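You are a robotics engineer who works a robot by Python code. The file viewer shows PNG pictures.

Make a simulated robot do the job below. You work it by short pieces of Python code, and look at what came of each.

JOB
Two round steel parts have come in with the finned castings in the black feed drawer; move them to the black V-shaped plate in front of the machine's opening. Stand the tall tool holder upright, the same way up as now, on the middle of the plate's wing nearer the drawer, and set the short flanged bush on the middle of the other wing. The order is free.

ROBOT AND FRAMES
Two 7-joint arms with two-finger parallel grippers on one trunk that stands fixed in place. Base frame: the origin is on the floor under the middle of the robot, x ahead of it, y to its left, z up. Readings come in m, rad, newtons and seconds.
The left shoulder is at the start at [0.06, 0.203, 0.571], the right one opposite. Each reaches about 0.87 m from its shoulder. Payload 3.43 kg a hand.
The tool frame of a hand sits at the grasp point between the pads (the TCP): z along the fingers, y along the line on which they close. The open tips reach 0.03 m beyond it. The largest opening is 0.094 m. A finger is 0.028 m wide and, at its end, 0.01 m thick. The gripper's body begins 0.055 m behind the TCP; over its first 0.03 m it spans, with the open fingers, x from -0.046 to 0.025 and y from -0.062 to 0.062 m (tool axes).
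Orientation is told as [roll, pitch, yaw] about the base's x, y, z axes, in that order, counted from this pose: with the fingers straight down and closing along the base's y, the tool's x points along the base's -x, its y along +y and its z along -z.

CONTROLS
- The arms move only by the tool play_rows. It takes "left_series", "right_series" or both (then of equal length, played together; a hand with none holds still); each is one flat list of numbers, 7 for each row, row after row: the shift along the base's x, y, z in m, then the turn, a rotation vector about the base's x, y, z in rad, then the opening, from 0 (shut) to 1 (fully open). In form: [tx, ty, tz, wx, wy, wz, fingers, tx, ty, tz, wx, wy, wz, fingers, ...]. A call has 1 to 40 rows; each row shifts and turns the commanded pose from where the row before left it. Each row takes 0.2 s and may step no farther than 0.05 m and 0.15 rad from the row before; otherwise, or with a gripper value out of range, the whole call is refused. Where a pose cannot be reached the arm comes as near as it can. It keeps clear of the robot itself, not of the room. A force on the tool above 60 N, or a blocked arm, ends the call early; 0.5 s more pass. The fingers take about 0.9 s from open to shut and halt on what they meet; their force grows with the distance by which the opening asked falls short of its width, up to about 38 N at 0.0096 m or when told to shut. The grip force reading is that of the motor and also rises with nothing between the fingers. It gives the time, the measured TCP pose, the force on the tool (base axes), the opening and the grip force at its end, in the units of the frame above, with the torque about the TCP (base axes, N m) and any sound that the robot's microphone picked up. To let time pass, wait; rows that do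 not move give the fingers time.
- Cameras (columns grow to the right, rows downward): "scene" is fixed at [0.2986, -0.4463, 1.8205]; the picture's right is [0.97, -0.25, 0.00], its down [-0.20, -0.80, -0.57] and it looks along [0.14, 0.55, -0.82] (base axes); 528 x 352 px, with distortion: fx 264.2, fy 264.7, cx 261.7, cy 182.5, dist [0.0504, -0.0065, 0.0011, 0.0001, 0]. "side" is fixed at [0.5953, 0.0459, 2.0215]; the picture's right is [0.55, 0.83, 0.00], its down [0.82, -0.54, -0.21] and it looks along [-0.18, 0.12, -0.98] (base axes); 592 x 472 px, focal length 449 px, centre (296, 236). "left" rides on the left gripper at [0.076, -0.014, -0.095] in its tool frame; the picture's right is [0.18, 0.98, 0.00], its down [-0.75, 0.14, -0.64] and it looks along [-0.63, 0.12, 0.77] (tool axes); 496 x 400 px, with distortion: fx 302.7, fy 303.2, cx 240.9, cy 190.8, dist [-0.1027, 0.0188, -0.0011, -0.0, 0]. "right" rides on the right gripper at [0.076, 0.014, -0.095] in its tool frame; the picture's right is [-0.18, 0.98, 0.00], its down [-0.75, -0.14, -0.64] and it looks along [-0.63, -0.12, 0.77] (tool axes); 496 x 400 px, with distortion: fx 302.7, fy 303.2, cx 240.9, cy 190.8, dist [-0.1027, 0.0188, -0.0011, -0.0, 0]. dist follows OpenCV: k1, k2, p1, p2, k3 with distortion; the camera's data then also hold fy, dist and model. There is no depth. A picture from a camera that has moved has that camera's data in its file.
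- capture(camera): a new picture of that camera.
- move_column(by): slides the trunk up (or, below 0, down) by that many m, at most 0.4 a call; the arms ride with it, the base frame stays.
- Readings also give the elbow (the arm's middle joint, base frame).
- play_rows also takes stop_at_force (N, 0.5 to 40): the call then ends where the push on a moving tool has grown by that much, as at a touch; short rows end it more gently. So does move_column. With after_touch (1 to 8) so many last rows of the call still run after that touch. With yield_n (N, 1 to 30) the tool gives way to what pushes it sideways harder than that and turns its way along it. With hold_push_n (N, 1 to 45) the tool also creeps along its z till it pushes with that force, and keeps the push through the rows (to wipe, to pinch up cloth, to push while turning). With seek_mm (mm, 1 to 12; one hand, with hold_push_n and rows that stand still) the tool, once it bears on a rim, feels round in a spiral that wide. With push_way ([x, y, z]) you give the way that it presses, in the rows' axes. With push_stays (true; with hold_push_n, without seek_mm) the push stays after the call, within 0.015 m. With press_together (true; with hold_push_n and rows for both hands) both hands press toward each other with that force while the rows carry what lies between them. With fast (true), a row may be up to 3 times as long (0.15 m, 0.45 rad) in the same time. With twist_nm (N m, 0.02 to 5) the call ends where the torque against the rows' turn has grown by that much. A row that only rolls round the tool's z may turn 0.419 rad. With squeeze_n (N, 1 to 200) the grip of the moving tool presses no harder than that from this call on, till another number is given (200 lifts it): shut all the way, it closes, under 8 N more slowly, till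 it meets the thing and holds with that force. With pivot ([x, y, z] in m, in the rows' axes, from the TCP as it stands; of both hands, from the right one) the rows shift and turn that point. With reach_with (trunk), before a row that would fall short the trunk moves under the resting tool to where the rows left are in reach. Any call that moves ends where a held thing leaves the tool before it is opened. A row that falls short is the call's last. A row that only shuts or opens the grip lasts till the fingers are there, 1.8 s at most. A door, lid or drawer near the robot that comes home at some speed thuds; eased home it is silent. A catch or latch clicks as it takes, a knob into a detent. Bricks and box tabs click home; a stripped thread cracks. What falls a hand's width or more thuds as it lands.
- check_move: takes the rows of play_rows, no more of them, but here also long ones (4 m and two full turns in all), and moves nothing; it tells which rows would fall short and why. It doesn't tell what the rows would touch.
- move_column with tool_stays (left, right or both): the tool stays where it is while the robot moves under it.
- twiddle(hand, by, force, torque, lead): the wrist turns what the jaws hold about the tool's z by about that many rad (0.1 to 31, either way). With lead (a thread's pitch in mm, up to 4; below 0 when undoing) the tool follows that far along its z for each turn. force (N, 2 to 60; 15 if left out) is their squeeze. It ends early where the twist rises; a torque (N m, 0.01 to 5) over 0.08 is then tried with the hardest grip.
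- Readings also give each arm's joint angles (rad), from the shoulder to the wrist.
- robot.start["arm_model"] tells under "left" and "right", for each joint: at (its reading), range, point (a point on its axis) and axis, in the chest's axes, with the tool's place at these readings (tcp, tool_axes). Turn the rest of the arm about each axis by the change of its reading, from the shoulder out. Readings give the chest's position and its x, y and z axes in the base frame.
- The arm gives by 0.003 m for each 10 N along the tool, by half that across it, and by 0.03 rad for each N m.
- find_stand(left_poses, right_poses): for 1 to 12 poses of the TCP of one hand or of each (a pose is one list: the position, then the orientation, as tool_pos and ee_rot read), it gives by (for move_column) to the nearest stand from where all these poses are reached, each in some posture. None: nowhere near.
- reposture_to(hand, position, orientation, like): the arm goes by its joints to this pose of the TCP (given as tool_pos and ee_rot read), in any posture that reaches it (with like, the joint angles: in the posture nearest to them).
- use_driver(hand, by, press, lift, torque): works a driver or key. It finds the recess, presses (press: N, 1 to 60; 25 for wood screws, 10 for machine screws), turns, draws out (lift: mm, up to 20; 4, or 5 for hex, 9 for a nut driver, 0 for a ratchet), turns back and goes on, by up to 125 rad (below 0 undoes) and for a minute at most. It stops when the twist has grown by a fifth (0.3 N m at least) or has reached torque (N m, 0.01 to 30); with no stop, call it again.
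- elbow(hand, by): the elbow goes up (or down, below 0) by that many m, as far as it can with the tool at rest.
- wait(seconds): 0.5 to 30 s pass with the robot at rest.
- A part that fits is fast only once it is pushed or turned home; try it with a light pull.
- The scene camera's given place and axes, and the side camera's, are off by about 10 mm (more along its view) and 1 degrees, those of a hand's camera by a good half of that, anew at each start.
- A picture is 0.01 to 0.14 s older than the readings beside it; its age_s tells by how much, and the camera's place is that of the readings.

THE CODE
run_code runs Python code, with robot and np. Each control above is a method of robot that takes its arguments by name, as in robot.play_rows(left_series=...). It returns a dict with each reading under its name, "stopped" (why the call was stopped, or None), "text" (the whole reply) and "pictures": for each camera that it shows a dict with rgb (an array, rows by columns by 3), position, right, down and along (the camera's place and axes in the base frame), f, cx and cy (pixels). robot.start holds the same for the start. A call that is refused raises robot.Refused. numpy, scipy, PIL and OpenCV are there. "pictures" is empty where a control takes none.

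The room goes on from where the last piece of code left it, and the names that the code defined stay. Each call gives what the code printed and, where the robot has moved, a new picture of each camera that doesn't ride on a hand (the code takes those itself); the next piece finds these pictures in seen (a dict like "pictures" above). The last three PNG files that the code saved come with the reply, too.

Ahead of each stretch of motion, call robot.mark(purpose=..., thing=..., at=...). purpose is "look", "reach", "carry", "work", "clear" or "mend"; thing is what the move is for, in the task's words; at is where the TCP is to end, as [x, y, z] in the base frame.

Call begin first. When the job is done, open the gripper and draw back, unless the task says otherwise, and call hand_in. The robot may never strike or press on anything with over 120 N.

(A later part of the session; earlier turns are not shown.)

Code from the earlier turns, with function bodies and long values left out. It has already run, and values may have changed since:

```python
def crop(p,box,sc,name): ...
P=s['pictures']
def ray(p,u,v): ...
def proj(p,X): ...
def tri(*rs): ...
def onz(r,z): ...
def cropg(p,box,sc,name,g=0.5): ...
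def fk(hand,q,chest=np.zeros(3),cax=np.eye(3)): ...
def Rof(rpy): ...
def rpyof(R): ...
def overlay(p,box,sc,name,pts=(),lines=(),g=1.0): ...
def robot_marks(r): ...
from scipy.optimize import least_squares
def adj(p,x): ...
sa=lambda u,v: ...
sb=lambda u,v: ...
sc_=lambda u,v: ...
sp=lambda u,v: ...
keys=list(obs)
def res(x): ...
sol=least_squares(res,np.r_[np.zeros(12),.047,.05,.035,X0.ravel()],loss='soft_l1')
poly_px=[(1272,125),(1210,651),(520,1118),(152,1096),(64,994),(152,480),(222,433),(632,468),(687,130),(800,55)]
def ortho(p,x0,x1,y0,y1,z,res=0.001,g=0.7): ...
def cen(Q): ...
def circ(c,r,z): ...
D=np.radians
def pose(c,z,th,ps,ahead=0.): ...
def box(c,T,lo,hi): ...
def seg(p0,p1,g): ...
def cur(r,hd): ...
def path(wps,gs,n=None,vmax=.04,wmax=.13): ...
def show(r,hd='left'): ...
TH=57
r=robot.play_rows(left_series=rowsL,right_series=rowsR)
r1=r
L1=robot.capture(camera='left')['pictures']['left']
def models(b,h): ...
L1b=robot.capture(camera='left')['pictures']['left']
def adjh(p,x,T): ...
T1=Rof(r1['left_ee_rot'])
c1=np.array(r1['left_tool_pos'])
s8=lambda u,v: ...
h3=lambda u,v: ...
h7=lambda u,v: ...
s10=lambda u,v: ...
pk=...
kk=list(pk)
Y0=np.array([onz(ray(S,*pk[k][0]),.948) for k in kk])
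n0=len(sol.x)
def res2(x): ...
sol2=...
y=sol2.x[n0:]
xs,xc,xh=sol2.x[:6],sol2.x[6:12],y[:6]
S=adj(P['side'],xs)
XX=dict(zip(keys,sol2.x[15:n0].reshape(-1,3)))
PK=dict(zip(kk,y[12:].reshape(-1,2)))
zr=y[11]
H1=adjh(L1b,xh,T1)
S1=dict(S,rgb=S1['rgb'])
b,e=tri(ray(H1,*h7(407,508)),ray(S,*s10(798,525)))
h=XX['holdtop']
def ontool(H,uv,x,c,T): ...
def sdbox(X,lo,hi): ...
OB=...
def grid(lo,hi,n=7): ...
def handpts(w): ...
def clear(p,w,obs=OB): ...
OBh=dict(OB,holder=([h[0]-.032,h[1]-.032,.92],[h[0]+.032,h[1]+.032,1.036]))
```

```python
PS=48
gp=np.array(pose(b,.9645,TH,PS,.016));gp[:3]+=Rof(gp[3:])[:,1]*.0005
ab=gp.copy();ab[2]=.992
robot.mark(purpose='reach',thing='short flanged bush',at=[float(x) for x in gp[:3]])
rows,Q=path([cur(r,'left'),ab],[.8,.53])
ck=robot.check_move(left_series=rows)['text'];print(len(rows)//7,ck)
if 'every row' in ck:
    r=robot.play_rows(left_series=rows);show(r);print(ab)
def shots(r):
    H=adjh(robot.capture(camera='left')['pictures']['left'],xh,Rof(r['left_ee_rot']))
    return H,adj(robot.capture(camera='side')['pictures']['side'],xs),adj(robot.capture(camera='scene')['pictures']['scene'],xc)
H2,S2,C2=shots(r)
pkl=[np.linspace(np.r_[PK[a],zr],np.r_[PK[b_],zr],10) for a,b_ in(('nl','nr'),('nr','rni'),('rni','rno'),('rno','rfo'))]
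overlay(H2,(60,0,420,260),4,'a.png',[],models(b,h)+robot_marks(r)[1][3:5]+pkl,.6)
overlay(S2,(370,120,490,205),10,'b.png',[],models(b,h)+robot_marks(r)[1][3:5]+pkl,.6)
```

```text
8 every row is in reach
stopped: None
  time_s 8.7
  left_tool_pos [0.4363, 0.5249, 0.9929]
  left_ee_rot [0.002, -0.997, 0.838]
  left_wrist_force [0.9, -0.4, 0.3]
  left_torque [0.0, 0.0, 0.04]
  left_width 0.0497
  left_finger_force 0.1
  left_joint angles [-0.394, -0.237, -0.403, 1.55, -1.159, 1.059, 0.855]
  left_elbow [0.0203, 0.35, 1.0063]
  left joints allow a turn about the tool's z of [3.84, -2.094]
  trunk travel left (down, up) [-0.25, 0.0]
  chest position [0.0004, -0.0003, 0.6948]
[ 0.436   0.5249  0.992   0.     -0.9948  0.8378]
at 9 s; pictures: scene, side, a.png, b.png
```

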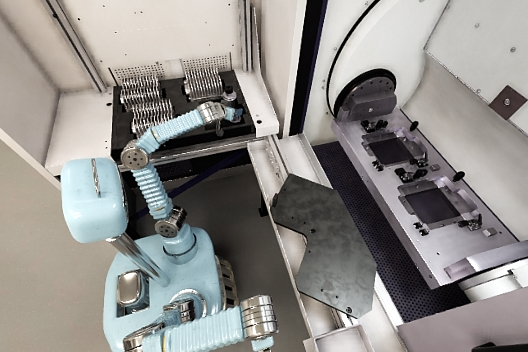

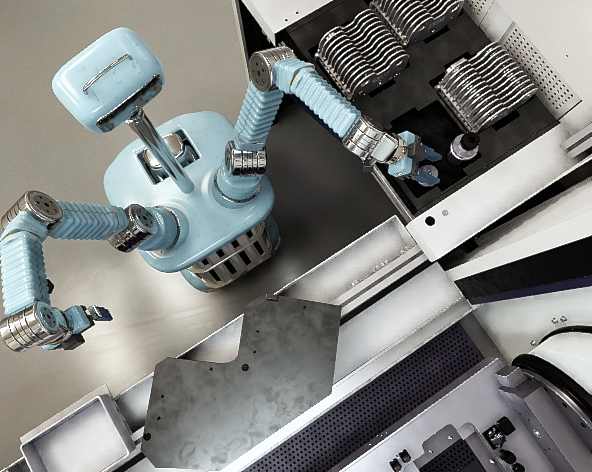

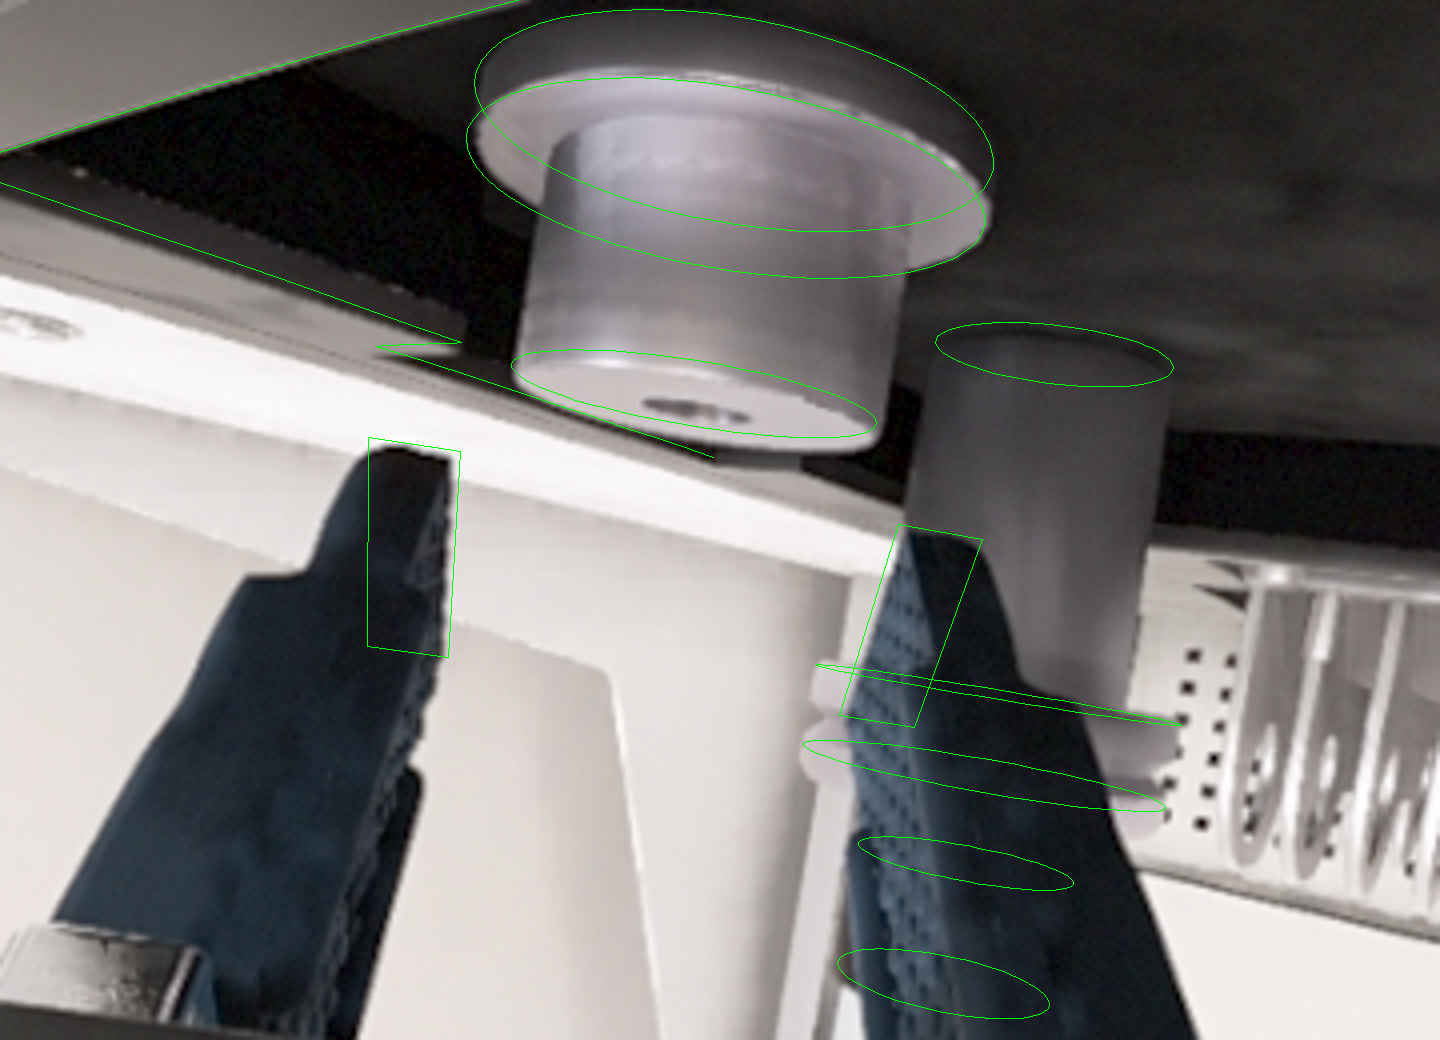

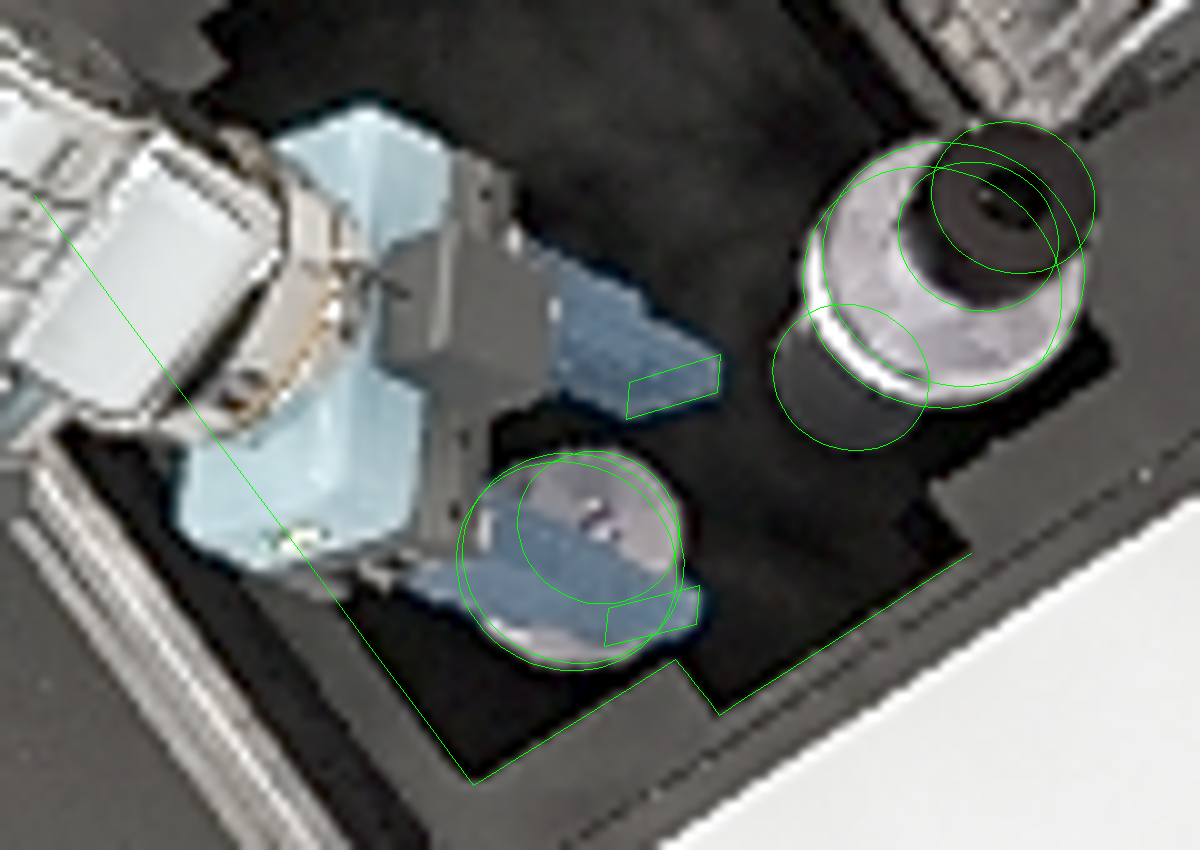

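```python
tg=gp.copy();tg[2]=.964
rows,Q=path([cur(r,'left'),tg],[.53,.53],n=5)
r=robot.play_rows(left_series=rows,stop_at_force=8);show(r)
if r['stopped'] is None:
    r=robot.play_rows(left_series=[0,0,0,0,0,0,0]);show(r)
rg=r
H2,S2,C2=shots(r)
overlay(H2,(60,0,420,260),4,'a.png',[],models(b,h)[:3],.6)
overlay(S2,(350,120,490,205),10,'b.png',[],[],.6)
```

```text
stopped: None
  time_s 10.6
  left_tool_pos [0.4347, 0.5256, 0.9622]
  left_ee_rot [0.002, -0.997, 0.838]
  left_wrist_force [-0.2, 0.2, -0.9]
  left_torque [-0.02, 0.02, -0.03]
  left_width 0.0497
  left_finger_force 0.2
  left_joint angles [-0.408, -0.267, -0.436, 1.656, -1.215, 1.011, 0.932]
  left_elbow [0.0121, 0.3531, 1.0011]
  left joints allow a turn about the tool's z of [3.84, -2.094]
  trunk travel left (down, up) [-0.25, 0.0]
  chest position [0.0004, -0.0003, 0.6946]
stopped: None
  time_s 12.0
  left_tool_pos [0.4364, 0.5251, 0.962]
  left_ee_rot [0.001, -0.995, 0.839]
  left_wrist_force [0.1, 1.3, -0.2]
  left_mean force [0.1, 0.42, 0.01]
  left_torque [0.01, -0.04, -0.01]
  left_width 0.0394
  left_finger_force 37.8
  left_joint angles [-0.408, -0.265, -0.436, 1.656, -1.215, 1.011, 0.934]
  left_elbow [0.0121, 0.3531, 1.0011]
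  right_mean force [0.04, -0.07, 0.16]
  left joints allow a turn about the tool's z of [3.84, -2.094]
  trunk travel left (down, up) [-0.25, 0.0]
  chest position [0.0004, -0.0002, 0.6946]
at 12 s; pictures: scene, side, a.png, b.png
```

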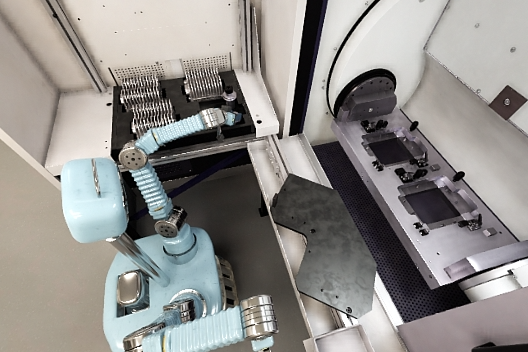

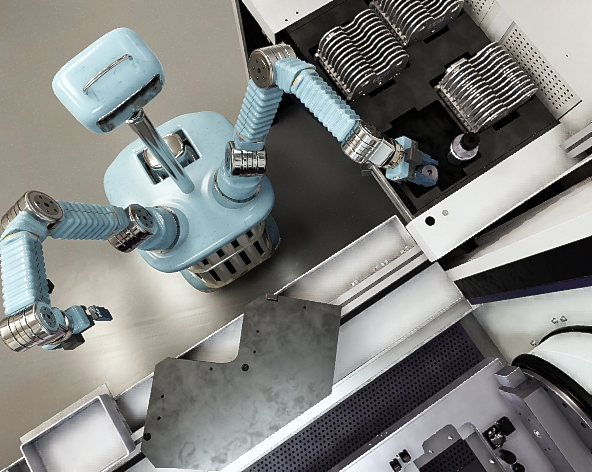

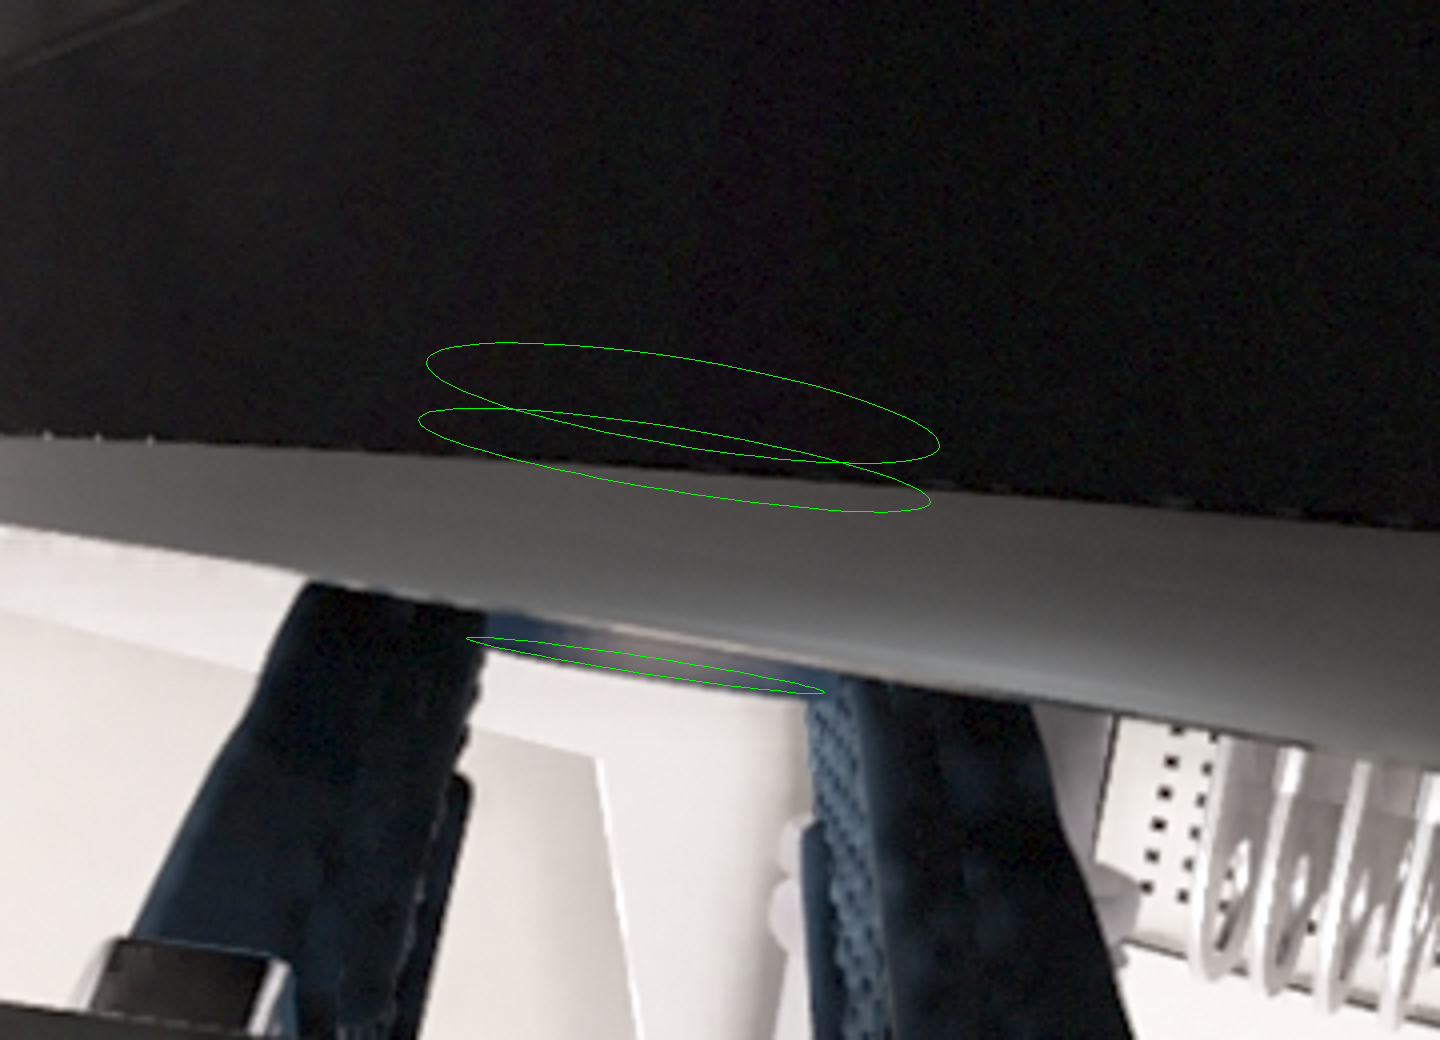

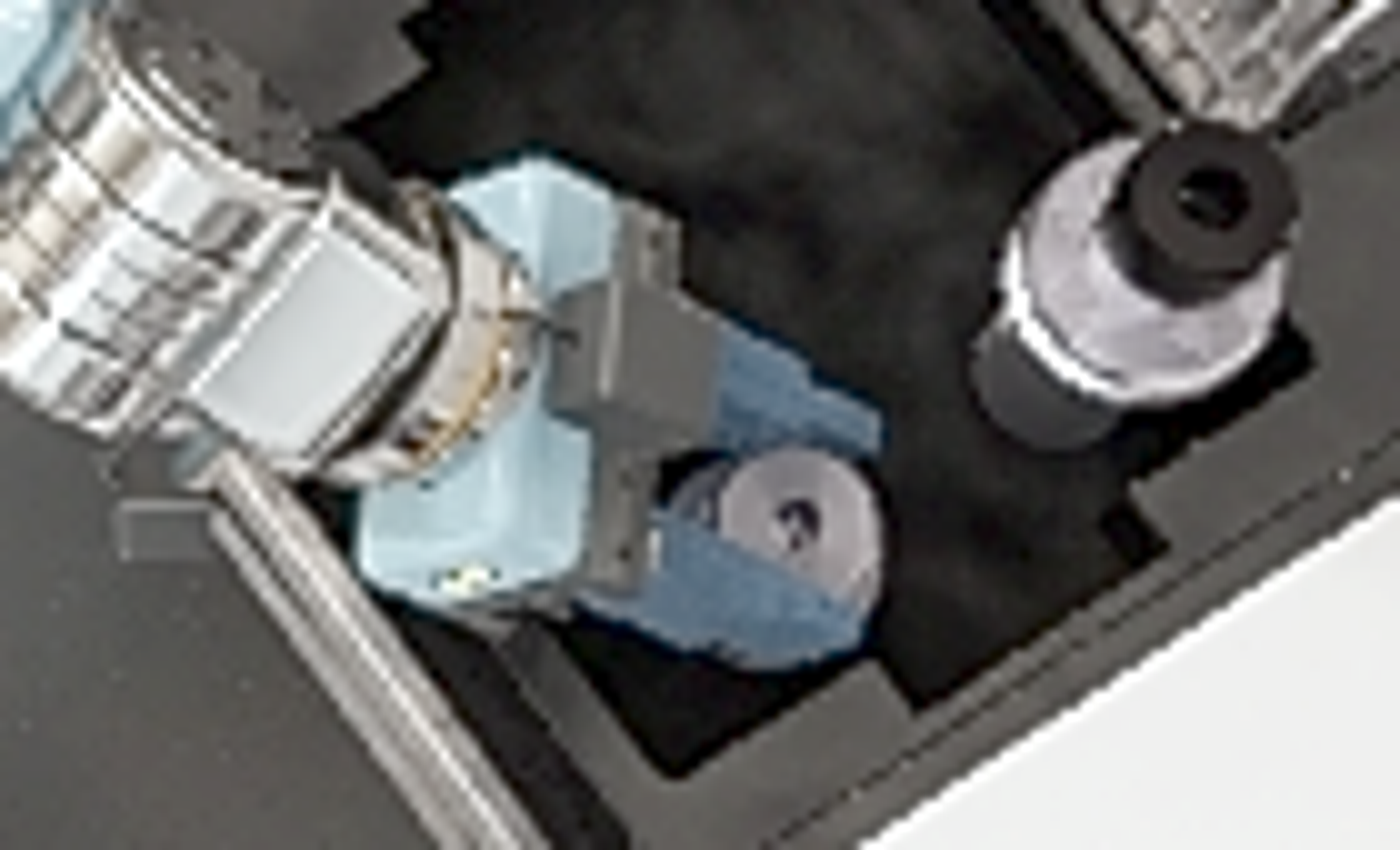

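```python
WR=np.array([.614,-.247]);WL=np.array([.608,.013])
c=cur(r,'left');pt=-D(TH)
pl=np.array(pose(WR,.9515,TH,-39,.0156));ab=pl.copy();ab[2]=.964
wps=[c,[c[0]-.001,c[1]-.001,.995,0,pt,c[5]],[.45,.47,1.015,0,pt,D(40)],[.55,.2,1.015,0,pt,0],[.592,-.13,.995,0,pt,D(-31)],ab]
rows,Q=path(wps,[0]*6);print(Q[:8,:3])
ck=robot.check_move(left_series=rows)['text'];print(len(rows)//7,ck)
if 'every row' in ck:
    robot.mark(purpose='carry',thing='short flanged bush',at=[float(x) for x in pl[:3]])
    r=robot.play_rows(left_series=rows);show(r);print(ab)
    H2,S2,C2=shots(r)
    Tg=Rof(rg['left_ee_rot']);bl=Tg.T@(b-rg['left_tool_pos']);bn=np.array(r['left_tool_pos'])+Rof(r['left_ee_rot'])@bl;print(bn)
    poly=np.array([onz(ray(S,130+u/6,285+v/6),0.916) for u,v in poly_px])
    pll=[np.linspace(poly[i],poly[(i+1)%10],10) for i in(1,2,3,4)]
    overlay(H2,(0,0,496,300),3,'a.png',[],models(bn,h)[:3]+[circ(WR,.028,.916)]+pll[1:3],.6)
    overlay(S2,(100,250,350,472),5,'b.png',[np.r_[WR,.916]],models(bn,h)[:3],.8)
```

```text
[[0.4364 0.5251 0.962 ]
 [0.436  0.5251 0.9686]
 [0.4354 0.5246 0.9883]
 [0.4406 0.5037 1.0089]
 [0.4511 0.4663 1.015 ]
 [0.4641 0.4291 1.015 ]
 [0.479  0.3925 1.015 ]
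 [0.4947 0.3562 1.015 ]]
24 every row is in reach
stopped: None
  time_s 18.1
  left_tool_pos [0.5995, -0.2386, 0.9649]
  left_ee_rot [-0.002, -0.99, -0.673]
  left_wrist_force [-0.7, -0.4, -3.7]
  left_torque [0.02, 0.05, 0.02]
  left_width 0.0394
  left_finger_force 37.3
  left_joint angles [-0.812, 0.871, 0.061, 0.644, -0.424, 0.902, 0.155]
  left_elbow [0.2553, 0.0708, 0.9492]
  left joints allow a turn about the tool's z of [3.316, -3.142]
  trunk travel left (down, up) [-0.25, 0.0]
  chest position [0.0025, -0.0007, 0.694]
[ 0.6019 -0.2372  0.964   0.     -0.9948 -0.6807]
[ 0.6114 -0.2486  0.9581]
at 18 s; pictures: scene, side, a.png, b.png
```

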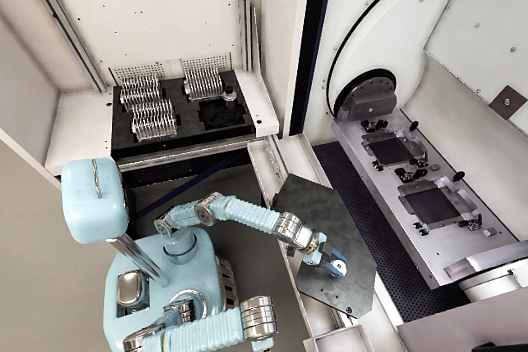

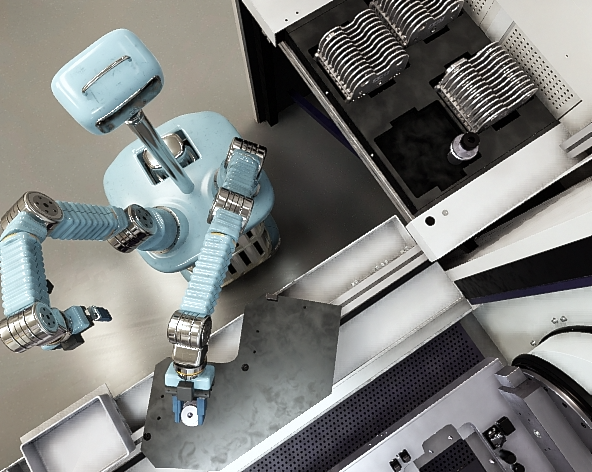

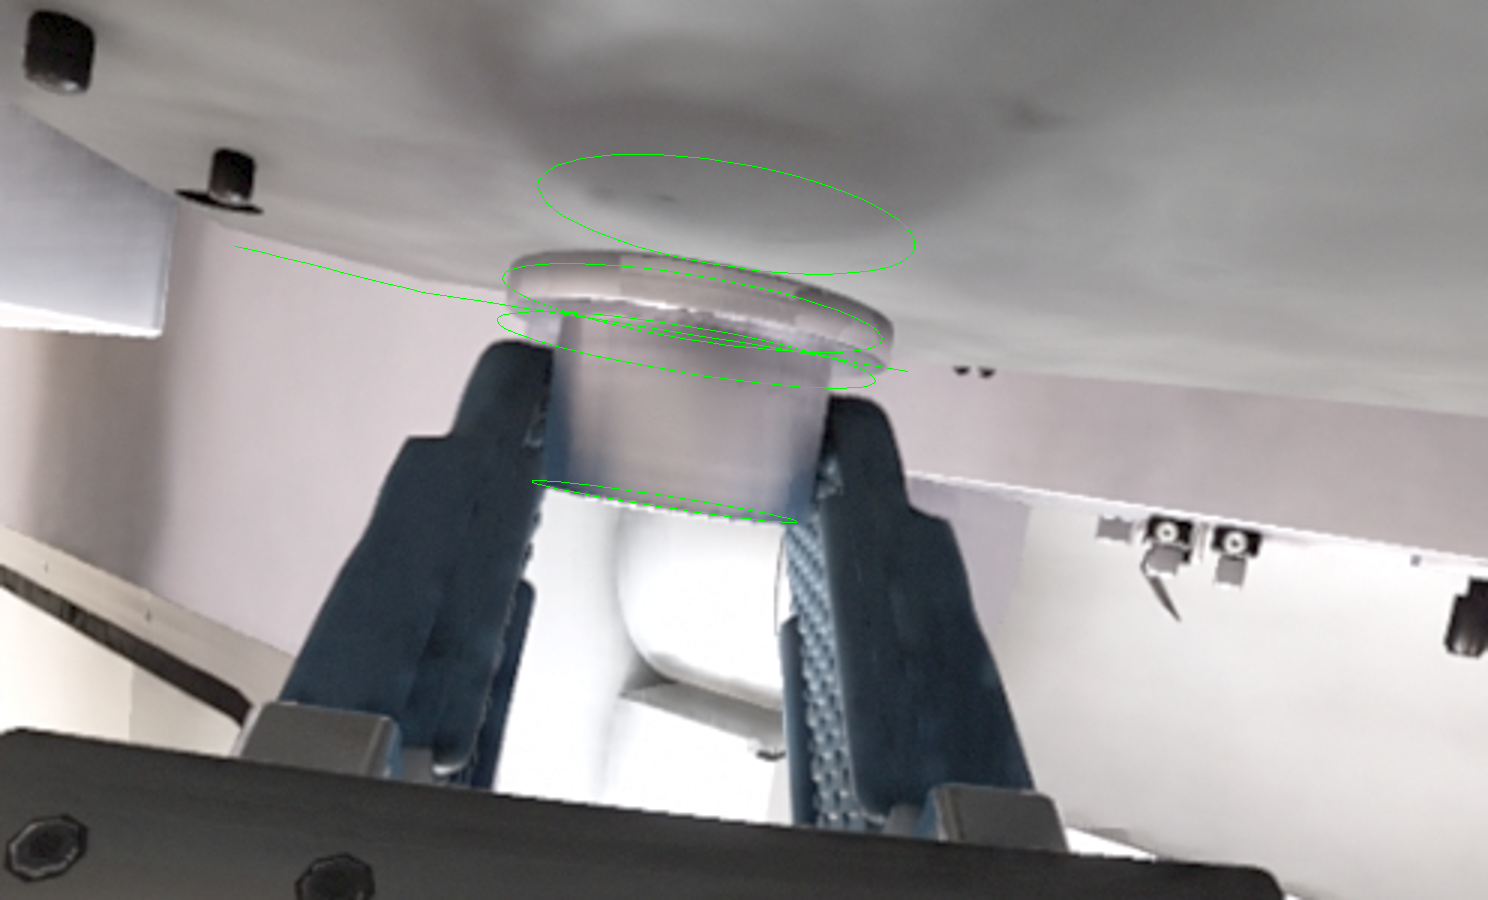

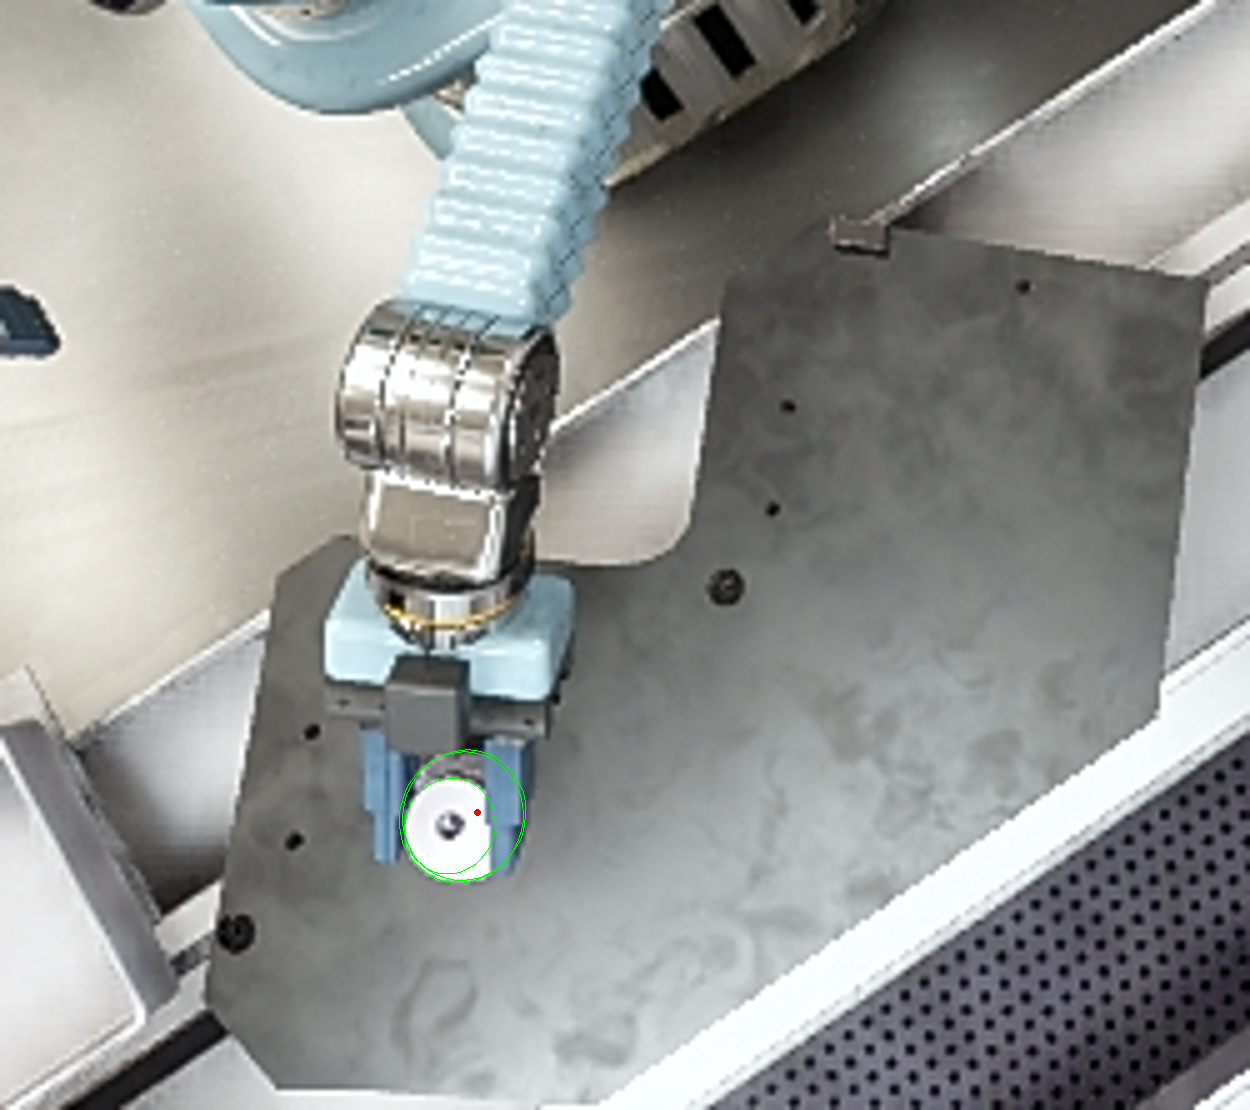

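```python
rows=[]
for dz,k in((.004,1),(.005,1),(.003,0),(.002,0),(.002,0),(.002,0),(.002,0),(.002,0)): rows+=[.001*k,.0005*k,-dz,0,0,0,0]
r=robot.play_rows(left_series=rows,stop_at_force=4);print(r['text'])
H2,S2,C2=shots(r)
cropg(H2,(60,0,420,260),4,'a.png',.7)
```

```text
time_s: 20.1
left_tool_pos: [0.6021, -0.2361, 0.9498]
left_ee_rot: [0.0, -0.994, -0.674]
left_wrist_force: [-0.5, -0.9, -1.3]
left_torque: [0.01, -0.04, -0.02]
left_width: 0.0394
left_finger_force: 38.3
left_joint angles: [-0.801, 0.834, 0.052, 0.757, -0.429, 0.822, 0.178]
left_elbow: [0.2508, 0.0832, 0.954]
right_tool_pos: [0.3196, -0.3514, 0.9803]
right_ee_rot: [0.001, 0.0, 0.001]
right_wrist_force: [-0.4, 0.1, -0.6]
right_torque: [-0.02, 0.01, 0.01]
right_width: 0.0938
right_finger_force: 0.2
right_joint angles: [0.045, -0.141, 0.131, 1.269, -0.368, 2.016, -0.075]
right_elbow: [0.0475, -0.3169, 1.0237]
left joints allow a turn about the tool's z of: [3.316, -3.142]
trunk travel left (down, up): [-0.25, 0.0]
chest position: [0.0024, -0.0006, 0.694]
chest axes: [[1.0, 0.0, -0.002], [0.0, 1.0, 0.0015], [0.002, -0.0015, 1.0]]
stopped in row 7 (left hand): the force on the tool changed by as much as was asked; the commanded pose now lies on the row's line, as far along as the tool got
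at 20 s; pictures: scene, side, a.png
```

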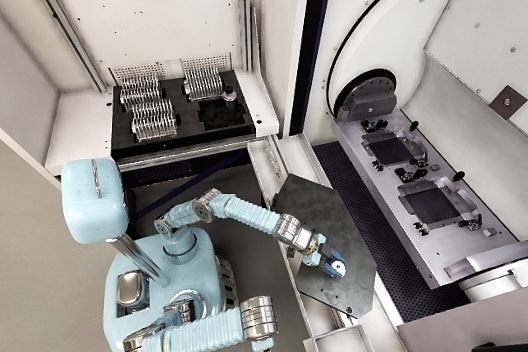

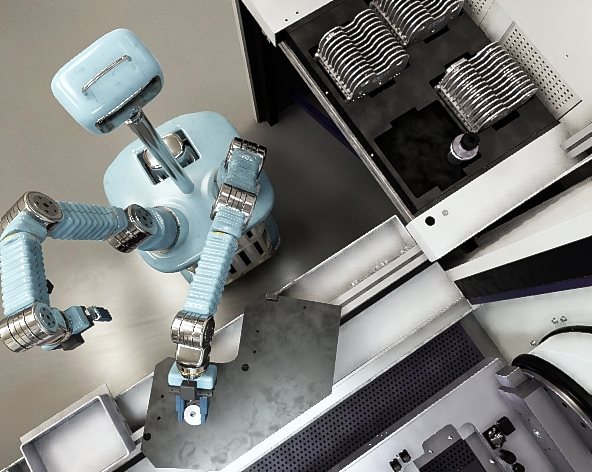

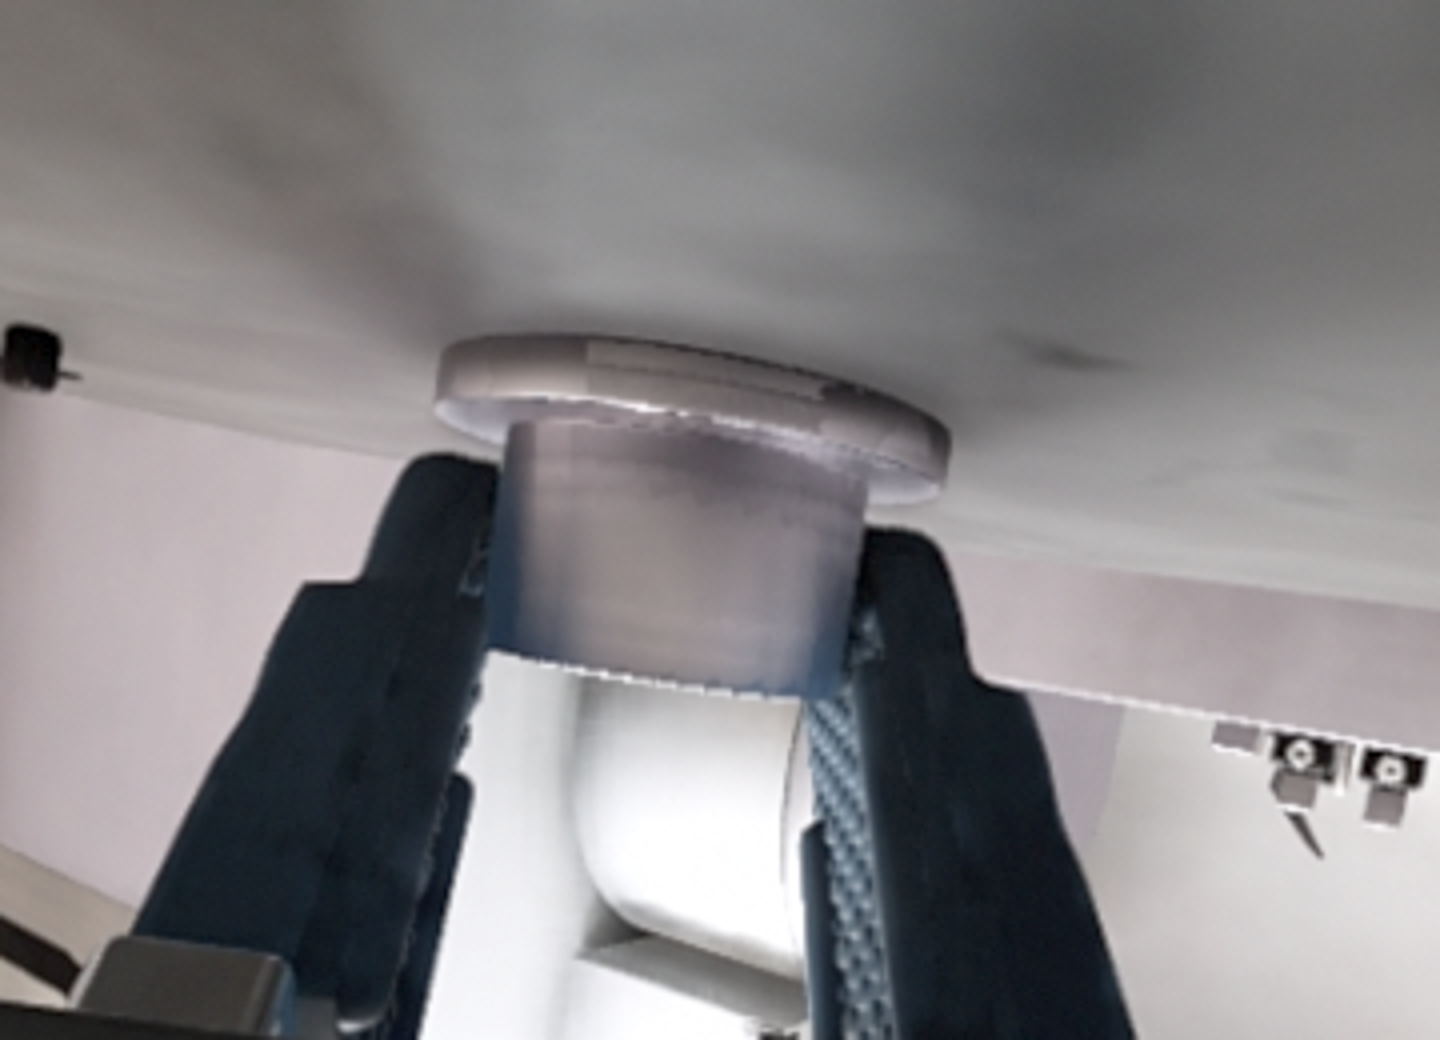

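```python
c=cur(r,'left');back=c.copy();back[:3]+=[-.035,.029,.04]
TH2=65;PS2=50
preh=np.array(pose(h,1.068,TH2,PS2,.075))
rows,Q=path([c,back,[.545,-.10,1.025,0,-D(59),D(-28)],[.51,.22,1.06,0,-D(62),D(5)],preh],[.7]*5)
rows=[0,0,0,0,0,0,.7]+rows
ck=robot.check_move(left_series=rows)['text'];print(len(rows)//7,ck);print(Q[:6])
if 'every row' in ck:
    robot.mark(purpose='clear',thing='short flanged bush',at=[float(x) for x in c[:3]])
    r=robot.play_rows(left_series=rows[:7]);show(r)
    if r['left_width']>.06:
        robot.mark(purpose='reach',thing='tall tool holder',at=[float(x) for x in preh[:3]])
        r=robot.play_rows(left_series=rows[7:]);show(r);print(preh)
def hmodel(h): return [circ(h,.0195,h[2]),circ(h,.0195,h[2]-.019),circ(h,.0315,h[2]-.034),circ(h,.0315,h[2]-.052),circ(h,.022,h[2]-.1095)]
H2,S2,C2=shots(r)
overlay(H2,(60,0,420,260),4,'a.png',[],hmodel(h),.6)
overlay(S2,(370,100,500,205),9,'b.png',[],hmodel(h)+robot_marks(r)[1][3:5],.6)
overlay(S2,(130,285,350,472),5,'c.png',[np.r_[WR,.943]],[],.8)
```

```text
26 every row is in reach
[[ 0.6021 -0.2361  0.9498  0.     -0.994  -0.674   0.7   ]
 [ 0.5979 -0.2341  0.9544  0.     -0.994  -0.674   0.7   ]
 [ 0.5855 -0.2267  0.968   0.     -0.994  -0.674   0.7   ]
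 [ 0.5678 -0.2085  0.9888  0.     -0.994  -0.674   0.7   ]
 [ 0.5569 -0.1746  1.0058  0.     -1.0023 -0.6361  0.7   ]
 [ 0.5504 -0.1373  1.017   0.     -1.0173 -0.5621  0.7   ]]
stopped: None
  time_s 20.7
  left_tool_pos [0.6017, -0.2364, 0.95]
  left_ee_rot [-0.002, -0.991, -0.677]
  left_wrist_force [-0.9, 0.8, 0.7]
  left_mean force [0.02, -0.16, -0.42]
  left_torque [-0.05, -0.04, -0.01]
  left_width 0.0653
  left_finger_force 0.1
  left_joint angles [-0.801, 0.84, 0.052, 0.747, -0.429, 0.829, 0.176]
  left_elbow [0.2522, 0.0828, 0.9536]
  right_mean force [0.26, 0.09, -0.25]
  left joints allow a turn about the tool's z of [3.316, -3.142]
  trunk travel left (down, up) [-0.25, 0.0]
  chest position [0.0023, -0.0005, 0.694]
stopped: None
  time_s 26.8
  left_tool_pos [0.398, 0.5696, 1.068]
  left_ee_rot [0.006, -1.131, 0.858]
  left_wrist_force [0.3, -0.3, 0.4]
  left_torque [-0.01, 0.04, 0.02]
  left_width 0.0653
  left_finger_force 0.1
  left_joint angles [-0.511, -0.291, -0.466, 1.368, -1.239, 1.096, 0.71]
  left_elbow [0.0085, 0.3643, 0.9966]
  left joints allow a turn about the tool's z of [3.665, -2.269]
  trunk travel left (down, up) [-0.25, 0.0]
  chest position [0.0009, 0.0008, 0.6937]
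[ 0.3977  0.5713  1.068   0.     -1.1345  0.8727]
at 27 s; pictures: scene, side, a.png, b.png, c.png
```

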